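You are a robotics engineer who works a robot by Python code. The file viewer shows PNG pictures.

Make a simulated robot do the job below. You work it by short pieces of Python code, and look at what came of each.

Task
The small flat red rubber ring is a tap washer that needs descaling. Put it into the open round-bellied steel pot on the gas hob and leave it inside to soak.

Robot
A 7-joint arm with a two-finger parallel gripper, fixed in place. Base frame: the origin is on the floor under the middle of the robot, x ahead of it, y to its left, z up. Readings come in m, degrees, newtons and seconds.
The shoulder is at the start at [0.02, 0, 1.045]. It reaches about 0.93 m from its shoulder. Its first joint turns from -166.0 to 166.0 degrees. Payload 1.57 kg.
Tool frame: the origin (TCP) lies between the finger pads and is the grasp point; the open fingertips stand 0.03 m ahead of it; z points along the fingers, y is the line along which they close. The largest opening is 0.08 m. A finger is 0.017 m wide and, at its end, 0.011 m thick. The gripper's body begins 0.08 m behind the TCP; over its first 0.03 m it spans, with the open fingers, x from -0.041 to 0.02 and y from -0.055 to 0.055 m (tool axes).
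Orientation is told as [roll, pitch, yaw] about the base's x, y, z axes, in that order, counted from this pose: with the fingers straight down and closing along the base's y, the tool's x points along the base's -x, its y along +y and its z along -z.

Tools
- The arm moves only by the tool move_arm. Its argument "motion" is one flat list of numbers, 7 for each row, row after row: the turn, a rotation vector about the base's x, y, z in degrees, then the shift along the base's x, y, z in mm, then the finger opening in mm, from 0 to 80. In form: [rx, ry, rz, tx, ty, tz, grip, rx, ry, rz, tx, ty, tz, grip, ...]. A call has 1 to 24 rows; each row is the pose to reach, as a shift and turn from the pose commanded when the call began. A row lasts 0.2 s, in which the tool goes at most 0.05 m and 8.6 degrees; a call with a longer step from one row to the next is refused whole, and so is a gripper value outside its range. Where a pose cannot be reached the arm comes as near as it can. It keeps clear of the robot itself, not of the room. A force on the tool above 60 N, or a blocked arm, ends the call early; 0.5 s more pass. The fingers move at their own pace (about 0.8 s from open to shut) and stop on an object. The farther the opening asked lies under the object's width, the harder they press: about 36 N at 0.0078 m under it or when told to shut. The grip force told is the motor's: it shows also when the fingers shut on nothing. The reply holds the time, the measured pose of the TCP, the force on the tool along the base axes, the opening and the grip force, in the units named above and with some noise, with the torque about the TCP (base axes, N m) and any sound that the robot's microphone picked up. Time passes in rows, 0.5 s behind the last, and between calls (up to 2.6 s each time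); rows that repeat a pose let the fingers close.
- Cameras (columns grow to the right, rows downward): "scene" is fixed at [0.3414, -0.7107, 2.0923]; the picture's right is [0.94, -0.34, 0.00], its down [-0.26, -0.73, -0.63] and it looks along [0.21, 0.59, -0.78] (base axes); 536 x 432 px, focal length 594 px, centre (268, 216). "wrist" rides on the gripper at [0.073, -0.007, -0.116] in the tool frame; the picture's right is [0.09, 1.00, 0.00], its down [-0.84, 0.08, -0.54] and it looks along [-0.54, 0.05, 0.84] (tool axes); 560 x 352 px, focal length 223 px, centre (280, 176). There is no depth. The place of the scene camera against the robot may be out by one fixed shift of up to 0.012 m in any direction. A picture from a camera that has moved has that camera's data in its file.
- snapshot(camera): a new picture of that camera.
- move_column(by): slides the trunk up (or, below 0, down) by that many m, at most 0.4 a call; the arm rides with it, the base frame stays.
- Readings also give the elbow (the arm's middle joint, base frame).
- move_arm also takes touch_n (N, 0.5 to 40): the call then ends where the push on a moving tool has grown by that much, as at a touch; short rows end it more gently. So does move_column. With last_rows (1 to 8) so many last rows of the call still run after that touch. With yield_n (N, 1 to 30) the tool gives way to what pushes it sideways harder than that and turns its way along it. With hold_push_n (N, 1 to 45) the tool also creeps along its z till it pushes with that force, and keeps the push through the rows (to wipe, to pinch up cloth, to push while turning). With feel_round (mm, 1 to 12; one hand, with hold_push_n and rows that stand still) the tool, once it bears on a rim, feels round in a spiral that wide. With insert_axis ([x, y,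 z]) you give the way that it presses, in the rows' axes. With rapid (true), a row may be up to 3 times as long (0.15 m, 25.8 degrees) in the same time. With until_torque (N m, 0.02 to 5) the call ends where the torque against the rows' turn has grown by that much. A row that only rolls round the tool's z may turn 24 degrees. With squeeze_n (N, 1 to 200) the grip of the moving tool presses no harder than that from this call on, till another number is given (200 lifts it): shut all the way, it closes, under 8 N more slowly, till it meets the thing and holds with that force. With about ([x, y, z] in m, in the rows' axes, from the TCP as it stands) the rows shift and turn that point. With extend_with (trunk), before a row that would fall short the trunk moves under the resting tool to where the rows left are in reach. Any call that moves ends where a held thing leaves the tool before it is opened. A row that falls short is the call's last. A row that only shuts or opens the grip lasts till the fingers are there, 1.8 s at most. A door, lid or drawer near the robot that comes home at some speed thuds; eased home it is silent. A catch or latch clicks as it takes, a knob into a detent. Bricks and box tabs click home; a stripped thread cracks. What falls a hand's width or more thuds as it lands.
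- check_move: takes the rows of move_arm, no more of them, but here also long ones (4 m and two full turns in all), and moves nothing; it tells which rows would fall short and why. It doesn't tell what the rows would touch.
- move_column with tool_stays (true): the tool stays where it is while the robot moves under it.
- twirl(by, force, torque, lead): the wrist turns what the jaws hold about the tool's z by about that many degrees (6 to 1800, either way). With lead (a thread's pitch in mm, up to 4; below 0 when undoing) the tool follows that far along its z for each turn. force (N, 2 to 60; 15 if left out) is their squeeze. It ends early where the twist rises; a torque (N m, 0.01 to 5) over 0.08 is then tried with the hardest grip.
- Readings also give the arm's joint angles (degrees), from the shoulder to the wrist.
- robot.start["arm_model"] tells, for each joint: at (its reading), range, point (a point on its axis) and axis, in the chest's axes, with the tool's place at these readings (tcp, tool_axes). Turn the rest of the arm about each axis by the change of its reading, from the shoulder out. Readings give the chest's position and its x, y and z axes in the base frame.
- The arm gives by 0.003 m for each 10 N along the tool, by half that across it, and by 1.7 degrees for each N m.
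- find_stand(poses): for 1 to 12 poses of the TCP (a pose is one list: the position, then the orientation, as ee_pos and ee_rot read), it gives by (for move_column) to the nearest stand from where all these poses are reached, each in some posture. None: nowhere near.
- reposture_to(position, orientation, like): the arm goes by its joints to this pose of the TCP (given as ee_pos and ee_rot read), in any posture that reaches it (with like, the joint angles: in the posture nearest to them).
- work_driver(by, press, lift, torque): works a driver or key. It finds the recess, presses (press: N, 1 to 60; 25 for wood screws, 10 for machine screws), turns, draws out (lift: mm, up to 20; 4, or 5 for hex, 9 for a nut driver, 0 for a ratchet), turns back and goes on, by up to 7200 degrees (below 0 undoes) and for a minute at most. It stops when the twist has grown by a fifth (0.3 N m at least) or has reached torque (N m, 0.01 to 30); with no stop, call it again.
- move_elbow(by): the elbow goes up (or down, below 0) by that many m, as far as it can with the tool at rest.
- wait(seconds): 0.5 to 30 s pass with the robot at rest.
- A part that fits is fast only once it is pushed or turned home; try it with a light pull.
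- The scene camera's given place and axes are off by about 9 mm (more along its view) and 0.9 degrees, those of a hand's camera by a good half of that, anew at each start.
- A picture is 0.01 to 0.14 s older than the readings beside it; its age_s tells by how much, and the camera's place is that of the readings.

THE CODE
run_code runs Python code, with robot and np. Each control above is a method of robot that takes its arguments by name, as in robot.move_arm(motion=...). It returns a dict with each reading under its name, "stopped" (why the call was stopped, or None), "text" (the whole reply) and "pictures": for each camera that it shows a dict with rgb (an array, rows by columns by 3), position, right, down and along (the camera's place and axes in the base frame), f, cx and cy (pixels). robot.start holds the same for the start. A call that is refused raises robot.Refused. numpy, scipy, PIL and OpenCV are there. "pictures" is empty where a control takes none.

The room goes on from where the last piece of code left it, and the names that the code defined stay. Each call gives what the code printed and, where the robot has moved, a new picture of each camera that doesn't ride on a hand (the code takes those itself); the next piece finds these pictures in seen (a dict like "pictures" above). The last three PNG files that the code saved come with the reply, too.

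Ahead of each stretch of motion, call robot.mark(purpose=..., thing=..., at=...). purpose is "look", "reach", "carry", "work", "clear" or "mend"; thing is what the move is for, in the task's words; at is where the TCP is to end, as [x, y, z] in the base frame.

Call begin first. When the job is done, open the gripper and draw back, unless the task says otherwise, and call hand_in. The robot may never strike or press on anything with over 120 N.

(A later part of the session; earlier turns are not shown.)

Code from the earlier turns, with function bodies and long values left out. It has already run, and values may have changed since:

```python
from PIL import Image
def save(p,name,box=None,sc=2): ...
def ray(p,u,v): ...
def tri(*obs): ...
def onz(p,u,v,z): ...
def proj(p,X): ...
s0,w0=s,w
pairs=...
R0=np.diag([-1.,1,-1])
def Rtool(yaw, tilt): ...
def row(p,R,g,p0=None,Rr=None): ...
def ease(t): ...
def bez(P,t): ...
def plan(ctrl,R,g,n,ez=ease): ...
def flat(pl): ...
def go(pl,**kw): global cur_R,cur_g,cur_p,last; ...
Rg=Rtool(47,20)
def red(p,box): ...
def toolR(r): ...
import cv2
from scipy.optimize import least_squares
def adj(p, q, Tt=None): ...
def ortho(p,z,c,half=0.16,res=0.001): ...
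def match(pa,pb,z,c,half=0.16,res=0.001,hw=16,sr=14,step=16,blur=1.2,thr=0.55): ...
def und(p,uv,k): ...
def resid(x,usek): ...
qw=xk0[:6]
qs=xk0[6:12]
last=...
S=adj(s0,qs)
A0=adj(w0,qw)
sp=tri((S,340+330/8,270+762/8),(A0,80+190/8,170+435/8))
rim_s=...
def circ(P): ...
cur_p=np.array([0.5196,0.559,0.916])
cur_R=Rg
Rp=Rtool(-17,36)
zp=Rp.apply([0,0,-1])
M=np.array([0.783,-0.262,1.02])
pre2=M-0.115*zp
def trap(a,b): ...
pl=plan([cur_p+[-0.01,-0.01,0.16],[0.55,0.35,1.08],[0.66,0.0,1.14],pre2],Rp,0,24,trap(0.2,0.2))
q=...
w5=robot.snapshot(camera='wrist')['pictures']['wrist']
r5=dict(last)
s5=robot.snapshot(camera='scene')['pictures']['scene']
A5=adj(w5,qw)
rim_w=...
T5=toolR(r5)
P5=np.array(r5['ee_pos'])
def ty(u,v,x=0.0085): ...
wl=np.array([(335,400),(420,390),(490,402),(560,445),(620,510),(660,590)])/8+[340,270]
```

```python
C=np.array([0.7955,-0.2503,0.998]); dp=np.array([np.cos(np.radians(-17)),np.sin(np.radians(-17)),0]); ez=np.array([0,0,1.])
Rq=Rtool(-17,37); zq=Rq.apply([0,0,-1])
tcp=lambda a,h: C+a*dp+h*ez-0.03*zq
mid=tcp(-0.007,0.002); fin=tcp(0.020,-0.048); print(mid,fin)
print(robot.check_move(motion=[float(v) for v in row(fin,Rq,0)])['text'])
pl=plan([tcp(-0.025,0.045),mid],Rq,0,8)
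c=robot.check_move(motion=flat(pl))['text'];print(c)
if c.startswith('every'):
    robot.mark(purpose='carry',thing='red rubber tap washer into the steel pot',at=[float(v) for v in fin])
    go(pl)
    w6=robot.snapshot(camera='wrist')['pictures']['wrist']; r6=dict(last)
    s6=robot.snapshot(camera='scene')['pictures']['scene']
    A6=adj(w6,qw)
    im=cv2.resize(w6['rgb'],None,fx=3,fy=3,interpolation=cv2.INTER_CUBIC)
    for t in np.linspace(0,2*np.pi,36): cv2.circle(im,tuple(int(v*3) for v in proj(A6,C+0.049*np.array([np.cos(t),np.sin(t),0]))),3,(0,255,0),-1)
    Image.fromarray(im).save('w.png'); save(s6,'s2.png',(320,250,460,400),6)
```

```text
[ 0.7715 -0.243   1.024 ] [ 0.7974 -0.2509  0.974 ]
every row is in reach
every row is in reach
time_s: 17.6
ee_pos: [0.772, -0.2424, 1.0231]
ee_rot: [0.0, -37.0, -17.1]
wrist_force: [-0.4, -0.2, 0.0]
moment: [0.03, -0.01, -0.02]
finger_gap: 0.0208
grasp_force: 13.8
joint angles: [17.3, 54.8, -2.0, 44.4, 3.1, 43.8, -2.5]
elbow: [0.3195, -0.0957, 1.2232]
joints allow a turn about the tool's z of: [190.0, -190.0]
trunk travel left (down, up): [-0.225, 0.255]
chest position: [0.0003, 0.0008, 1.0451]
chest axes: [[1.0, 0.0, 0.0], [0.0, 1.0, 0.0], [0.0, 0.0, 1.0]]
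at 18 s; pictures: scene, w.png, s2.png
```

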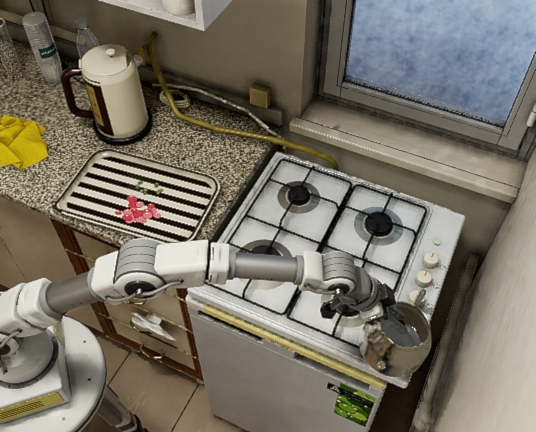

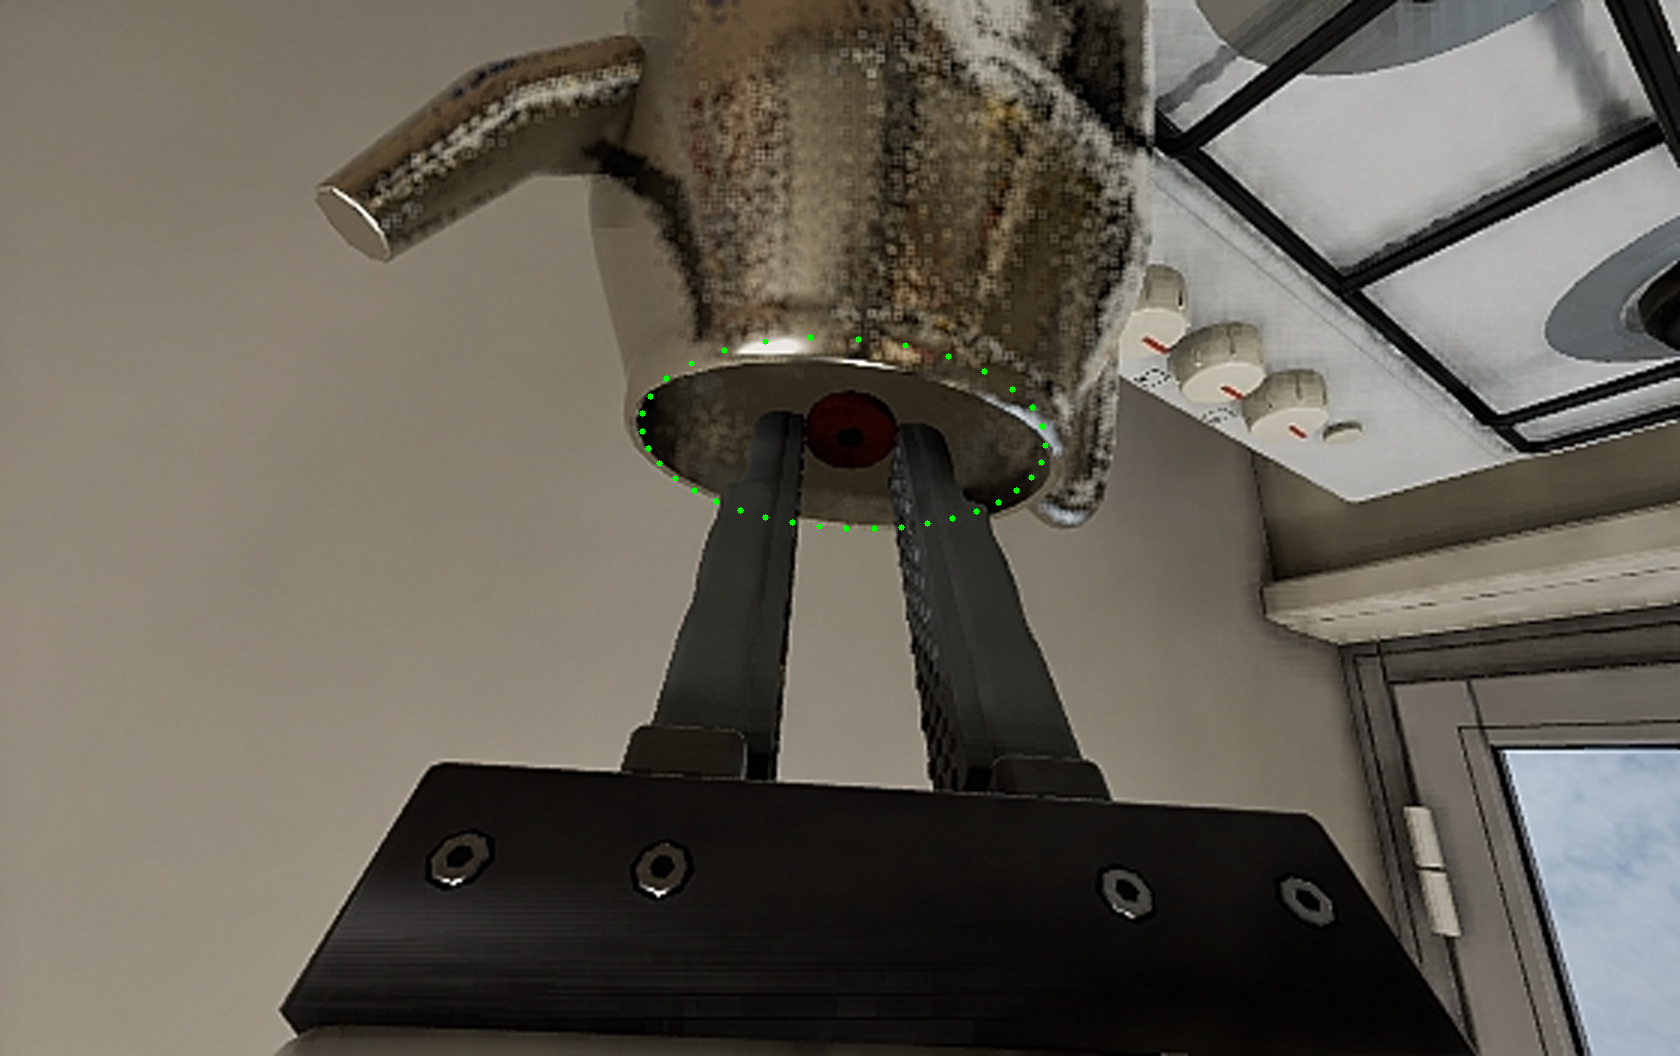

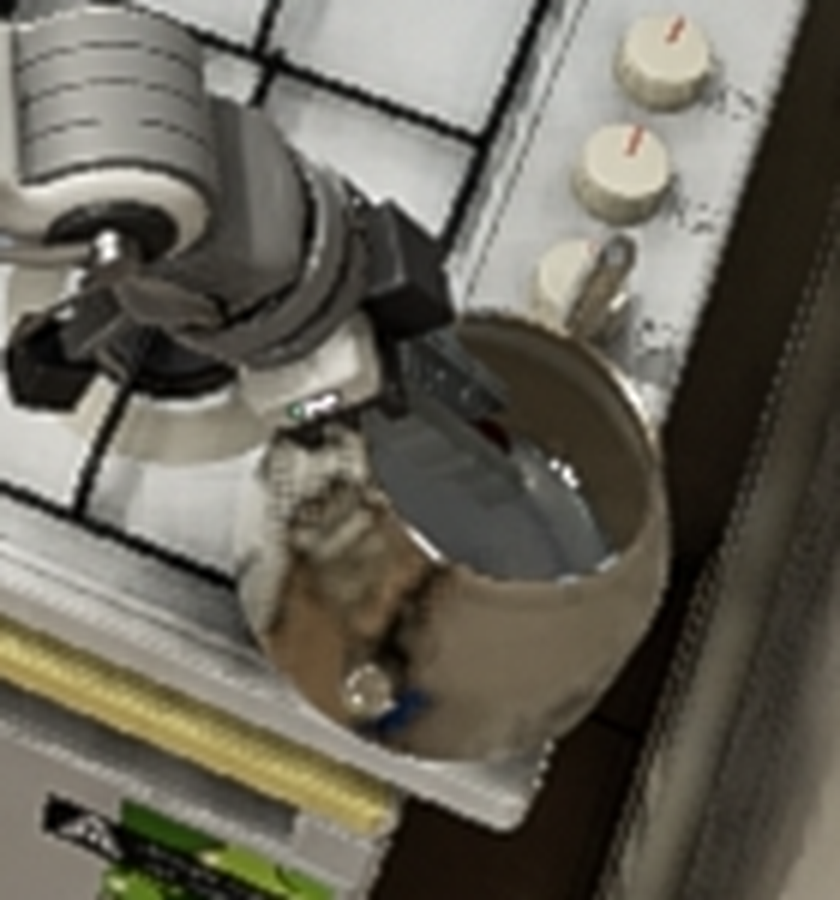

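```python
rim_6=np.array([(638,420),(650,392),(700,368),(780,357),(860,362),(940,379),(1010,408),(1052,445),(1050,475),(1010,505),(860,526),(700,496),(655,462)])/3
def rr(x):
    c=x[:3];n=np.array([x[3],x[4],1]);n=n/np.linalg.norm(n);out=[]
    for p,uvs,wt in((S,rim_s,1),(A5,rim_w,1),(A6,rim_6,1)):
        for uv in uvs:
            o,dd=ray(p,*uv);X=o+dd*((c-o)@n)/(dd@n);out.append(wt*(np.linalg.norm(X-c)-x[5]))
    return np.array(out)
f=least_squares(rr,[*C,0,0,0.049]);print(f.x,np.std(f.fun),np.degrees(f.x[3:5]))
c=f.x[:3];n=np.array([f.x[3],f.x[4],1]);n/=np.linalg.norm(n);e1=np.cross([0,1,0],n);e1/=np.linalg.norm(e1);e2=np.cross(n,e1)
rimP=np.array([c+f.x[5]*(np.cos(t)*e1+np.sin(t)*e2) for t in np.linspace(0,2*np.pi,180)])
Tq=Rq.as_matrix()@R0
def clear(P,gap):
    L=(rimP-P)@Tq; h=gap/2
    boxes={'finger':([-.0095,-h-.015,-.065],[.0095,h+.015,.03]),'block':([-.015,-h-.02,-.08],[.015,h+.02,-.063]),'body':([-.041,-.06,-.11],[.02,.06,-.08]),'cam':([.05,-.04,-.15],[.1,.03,-.1])}
    return {k:round(float(np.linalg.norm(np.maximum(0,np.maximum(np.array(a)-L,L-np.array(b))),axis=1).min()),4) for k,(a,b) in boxes.items()}
for a,h in((0.02,-0.048),(0.025,-0.048),(0.025,-0.045),(0.022,-0.042),(0.028,-0.05)):
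    P=tcp(a,h);print(a,h,clear(P,0.021),clear(P,0.028),robot.check_move(motion=[float(v) for v in row(P,Rq,0)])['text'])
```

```text
[ 0.7952 -0.2507  1.      0.0687 -0.0521  0.0511] 0.0012280884885580872 [ 3.9362 -2.9822]
0.02 -0.048 {'finger': 0.0079, 'block': 0.0108, 'body': 0.0243, 'cam': 0.051} {'finger': 0.0061, 'block': 0.0108, 'body': 0.0243, 'cam': 0.051} every row is in reach
0.025 -0.048 {'finger': 0.0113, 'block': 0.0109, 'body': 0.0224, 'cam': 0.0464} {'finger': 0.0094, 'block': 0.0109, 'body': 0.0224, 'cam': 0.0464} every row is in reach
0.025 -0.045 {'finger': 0.0129, 'block': 0.0139, 'body': 0.0253, 'cam': 0.0478} {'finger': 0.0108, 'block': 0.0139, 'body': 0.0253, 'cam': 0.0478} every row is in reach
0.022 -0.042 {'finger': 0.0124, 'block': 0.0168, 'body': 0.0291, 'cam': 0.0518} {'finger': 0.0104, 'block': 0.0168, 'body': 0.0291, 'cam': 0.0518} every row is in reach
0.028 -0.05 {'finger': 0.0124, 'block': 0.0091, 'body': 0.0198, 'cam': 0.0429} {'finger': 0.0104, 'block': 0.009, 'body': 0.0198, 'cam': 0.0429} every row is in reach
at 18 s; pictures: scene
```

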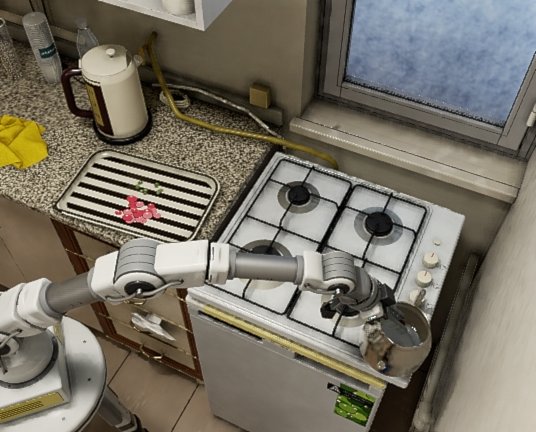

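```python
fin=tcp(0.025,-0.046)
robot.mark(purpose='carry',thing='red rubber tap washer into the steel pot',at=[float(v) for v in fin])
go(plan([fin],Rq,0,12,trap(0.15,0.2)),touch_n=2.5)
w7=robot.snapshot(camera='wrist')['pictures']['wrist']; s7=robot.snapshot(camera='scene')['pictures']['scene']
save(w7,'w.png',sc=2); save(s7,'s2.png',(320,250,460,400),6)
```

```text
time_s: 20.6
ee_pos: [0.8019, -0.2518, 0.9743]
ee_rot: [0.0, -37.0, -17.1]
wrist_force: [1.1, -0.1, 0.0]
moment: [0.03, -0.04, -0.01]
finger_gap: 0.0208
grasp_force: 14.2
joint angles: [17.6, 67.1, -2.0, 28.5, 3.1, 47.4, -2.0]
elbow: [0.3507, -0.1041, 1.1544]
joints allow a turn about the tool's z of: [180.0, -180.0]
trunk travel left (down, up): [-0.225, 0.255]
chest position: [0.0004, 0.0008, 1.0451]
chest axes: [[1.0, 0.0, -0.0001], [0.0, 1.0, 0.0], [0.0001, 0.0, 1.0]]
at 21 s; pictures: scene, w.png, s2.png
```

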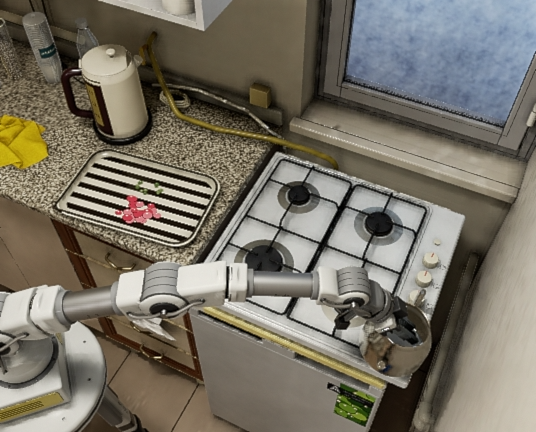

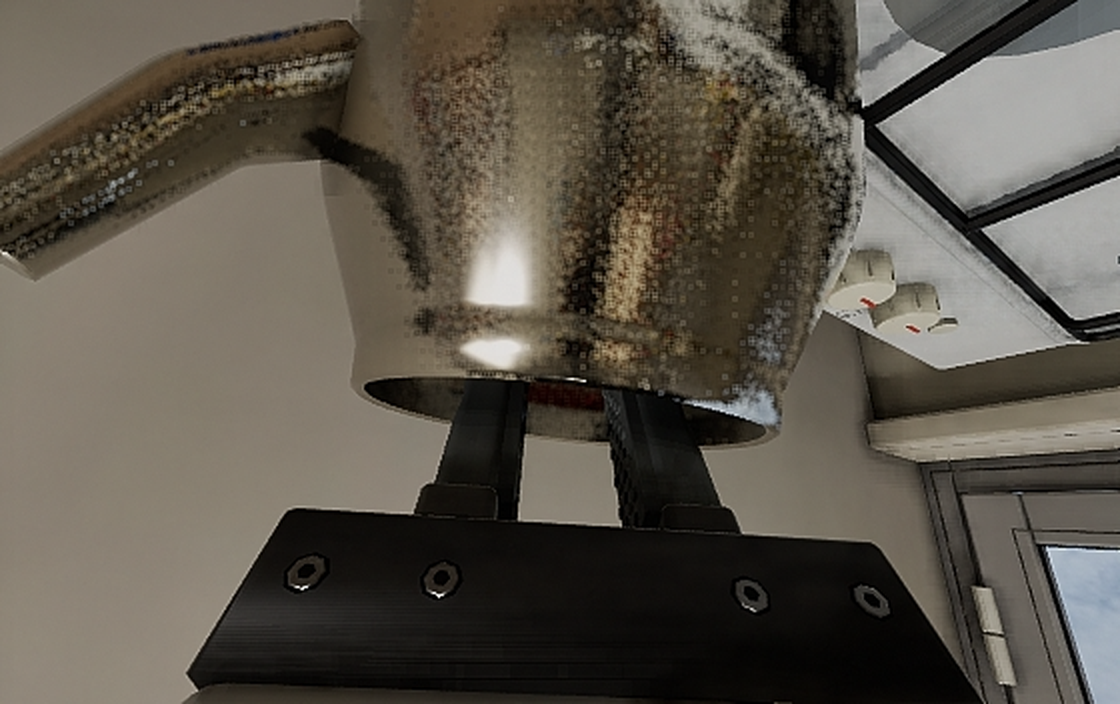

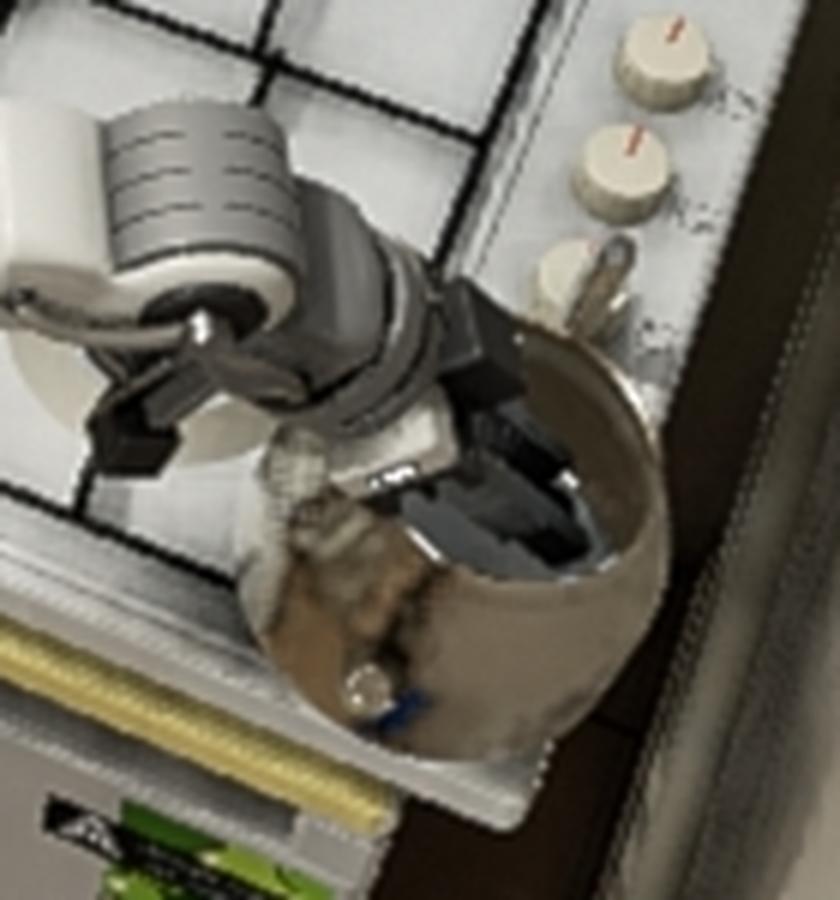

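```python
end=tcp(-0.085,0.13)
robot.mark(purpose='clear',thing='red rubber tap washer',at=[float(v) for v in end])
go([(cur_p,cur_R,29.),(cur_p,cur_R,29.)])
w8=robot.snapshot(camera='wrist')['pictures']['wrist']; s8=robot.snapshot(camera='scene')['pictures']['scene']
pl=plan([tcp(-0.012,0.012),tcp(-0.03,0.06),end],Rq,29,13)
pl2=[]
for p,R,g in pl:
    h=(p+0.03*zq)[2]-C[2]; g=29+51*float(np.clip((h-0.03)/0.09,0,1)); pl2.append((p,R,g))
print([ (round(g),min(clear(p,g/1000).values())) for p,R,g in pl2])
if last['finger_gap']>0.026 and last['grasp_force']<2: go(pl2)
w9=robot.snapshot(camera='wrist')['pictures']['wrist']; s9=robot.snapshot(camera='scene')['pictures']['scene']
save(w8,'w2.png',sc=2); save(w9,'w.png',sc=2); save(s9,'s2.png',(340,270,460,400),8)
```

```text
time_s: 21.3
ee_pos: [0.8019, -0.2518, 0.9747]
ee_rot: [0.0, -37.0, -17.1]
wrist_force: [-0.2, -0.8, 0.4]
mean force: [-0.12, 0.07, -0.24]
moment: [0.01, -0.01, 0.01]
finger_gap: 0.0289
grasp_force: 0.0
joint angles: [17.6, 67.1, -2.0, 28.6, 3.1, 47.4, -2.1]
elbow: [0.3506, -0.1048, 1.1538]
joints allow a turn about the tool's z of: [180.0, -180.0]
trunk travel left (down, up): [-0.225, 0.255]
chest position: [0.0003, 0.0008, 1.0451]
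chest axes: [[1.0, 0.0, 0.0], [0.0, 1.0, 0.0], [0.0, 0.0, 1.0]]
[(29, 0.0103), (29, 0.0109), (29, 0.012), (29, 0.0137), (29, 0.0159), (31, 0.0233), (43, 0.0427), (55, 0.0634), (65, 0.0833), (74, 0.1006), (80, 0.1139), (80, 0.1223), (80, 0.1252)]
time_s: 24.4
ee_pos: [0.6971, -0.2208, 1.1526]
ee_rot: [0.2, -36.8, -17.0]
wrist_force: [0.5, 0.3, 0.4]
moment: [0.01, 0.03, 0.01]
finger_gap: 0.0802
grasp_force: 0.0
joint angles: [17.1, 35.5, -2.2, 57.9, 2.9, 49.8, -2.6]
elbow: [0.2482, -0.0732, 1.3187]
joints allow a turn about the tool's z of: [190.0, -190.0]
trunk travel left (down, up): [-0.225, 0.255]
chest position: [0.0003, 0.0008, 1.0451]
chest axes: [[1.0, 0.0, 0.0], [0.0, 1.0, 0.0], [0.0, 0.0, 1.0]]
at 24 s; pictures: scene, w2.png, w.png, s2.png
```

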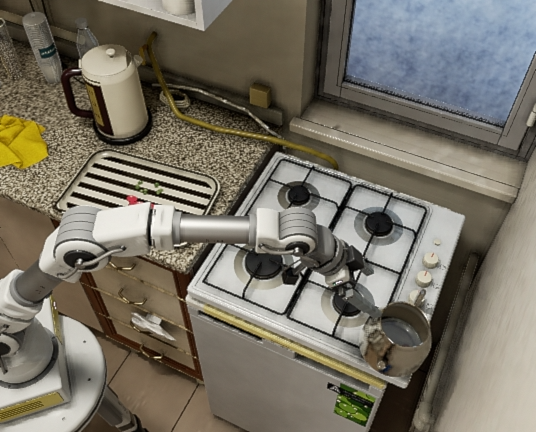

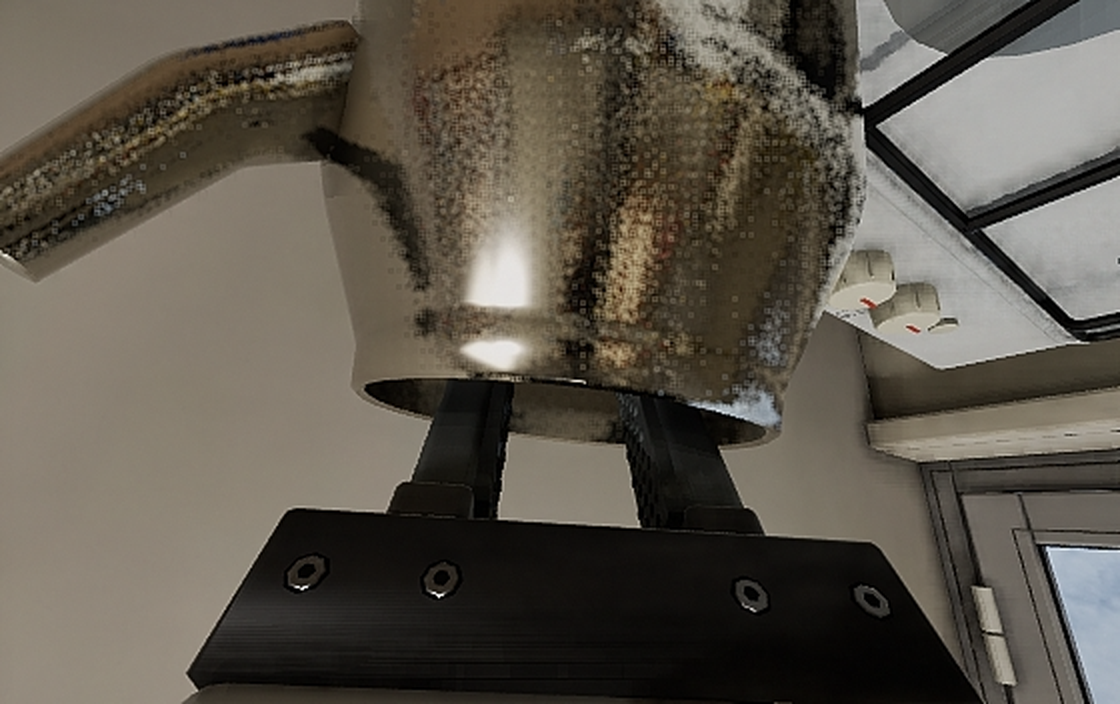

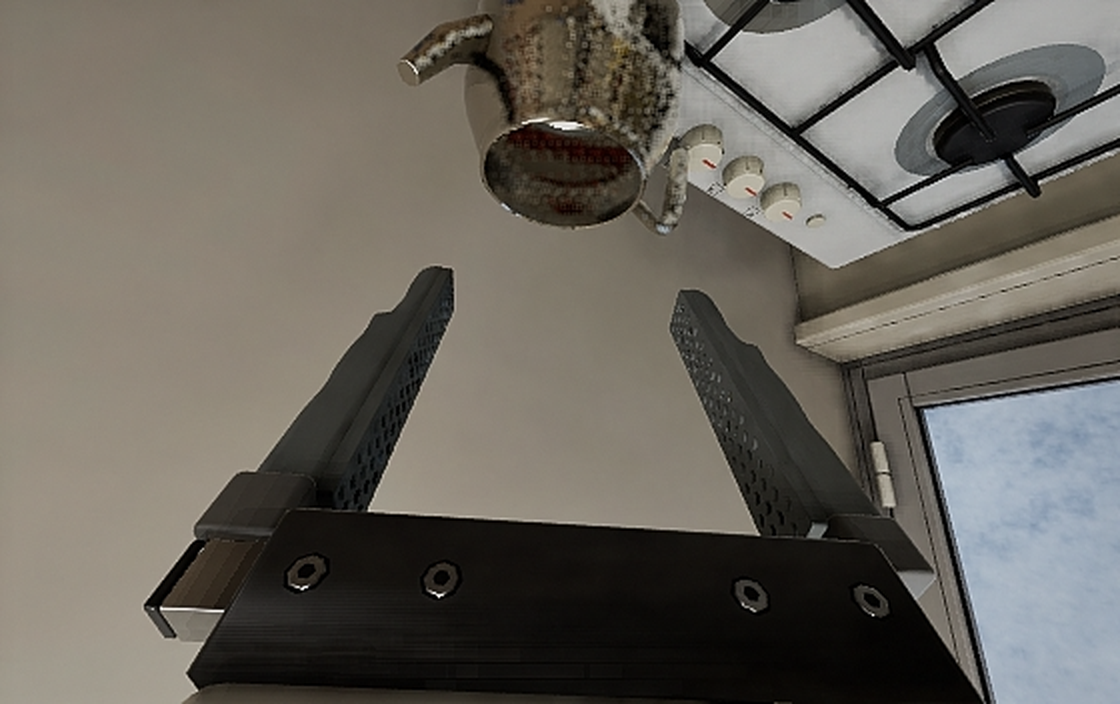

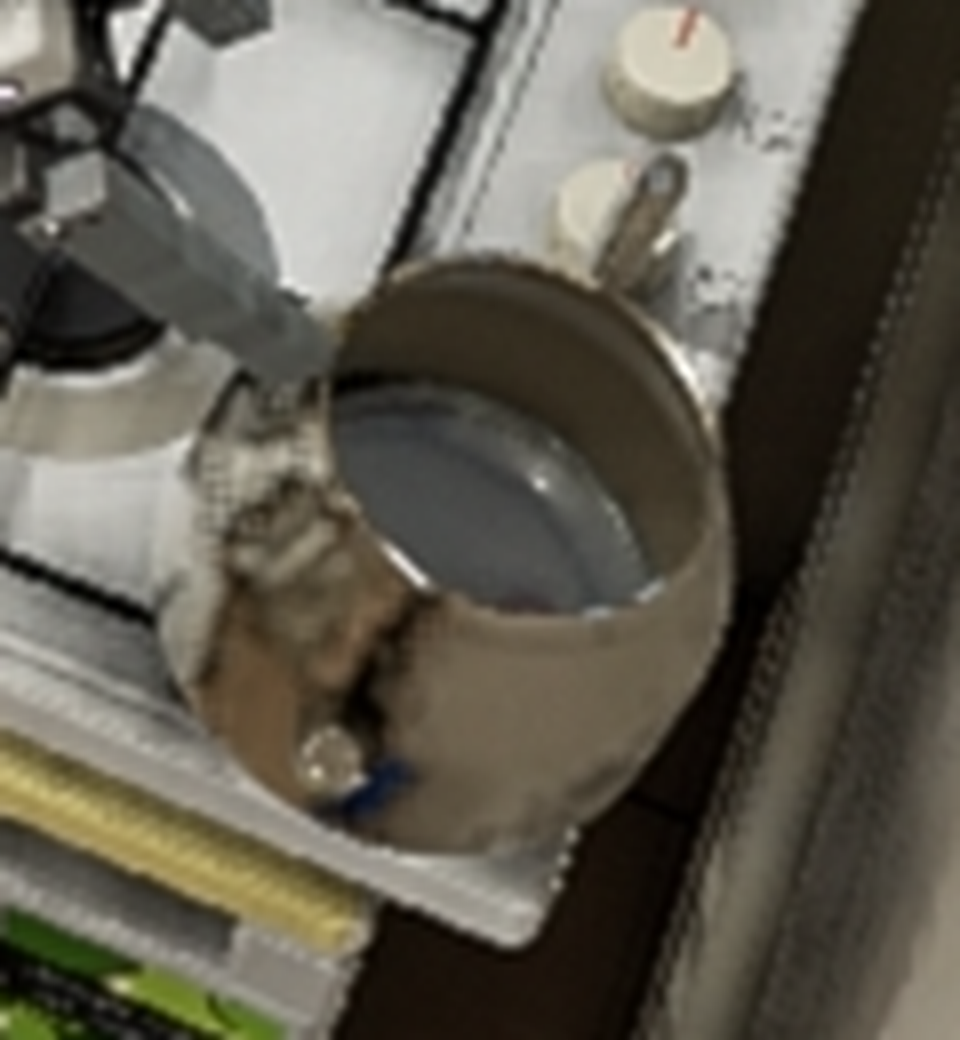

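```python
av=np.mean([robot.snapshot(camera='scene')['pictures']['scene']['rgb'].astype(float) for _ in range(6)],axis=0)
def sat(a):
    a=a.astype(float);m=a.mean(-1,keepdims=True);return np.clip((m+3*(a-m))*1.4,0,255).astype(np.uint8)
b=(slice(300,356),slice(376,436))
save(np.hstack([sat(s0['rgb'][b]),sat(av[b])]),'s2.png',sc=10)
dif=np.clip(np.abs(av-s0['rgb']).mean(-1)*4,0,255).astype(np.uint8); save(dif,'d.png',sc=2)
print(onz(S,340+525/8,270+605/8,0.885))
```

```text
[ 0.8195 -0.2511  0.885 ]
at 24 s; pictures: s2.png, d.png
```

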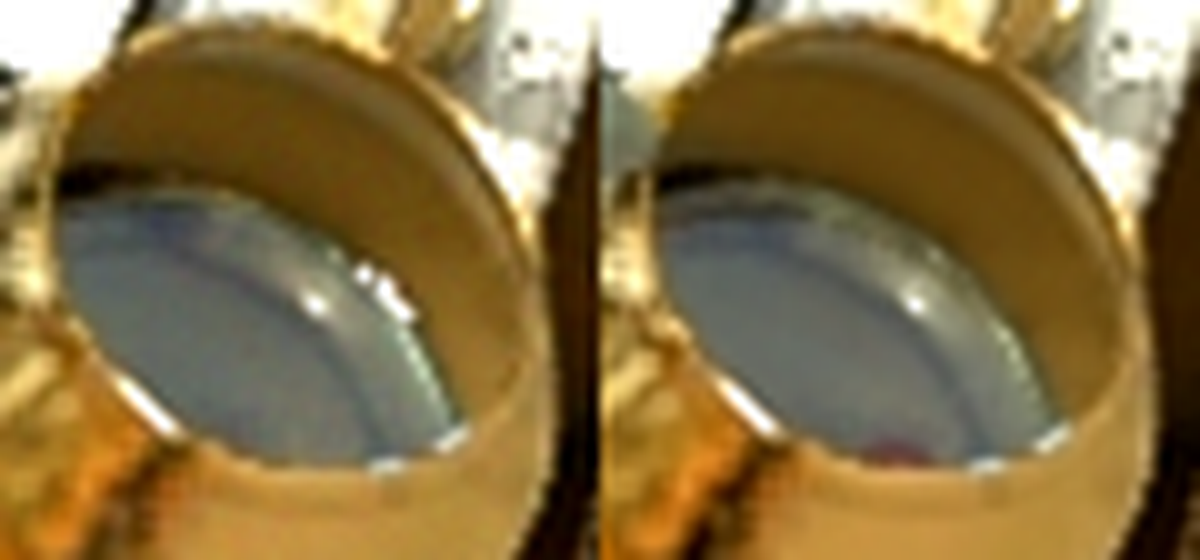

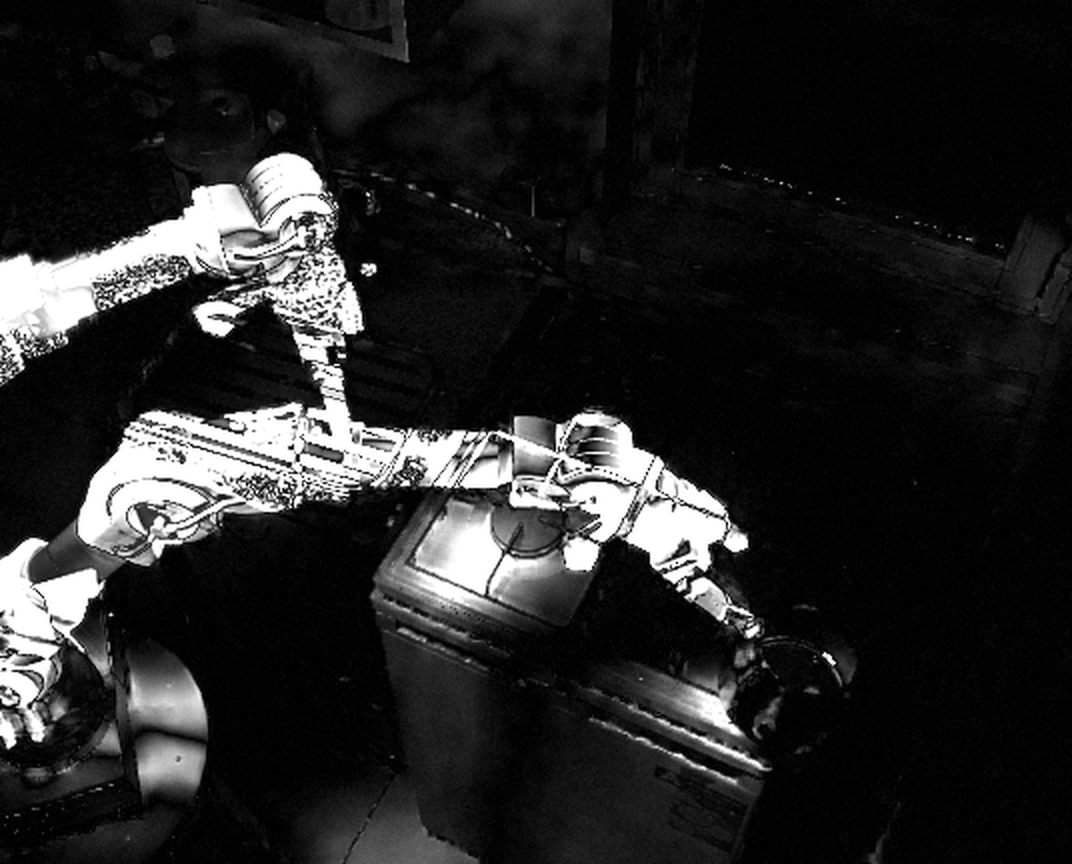

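Request:
hand_in()

```text
Handed in.
```

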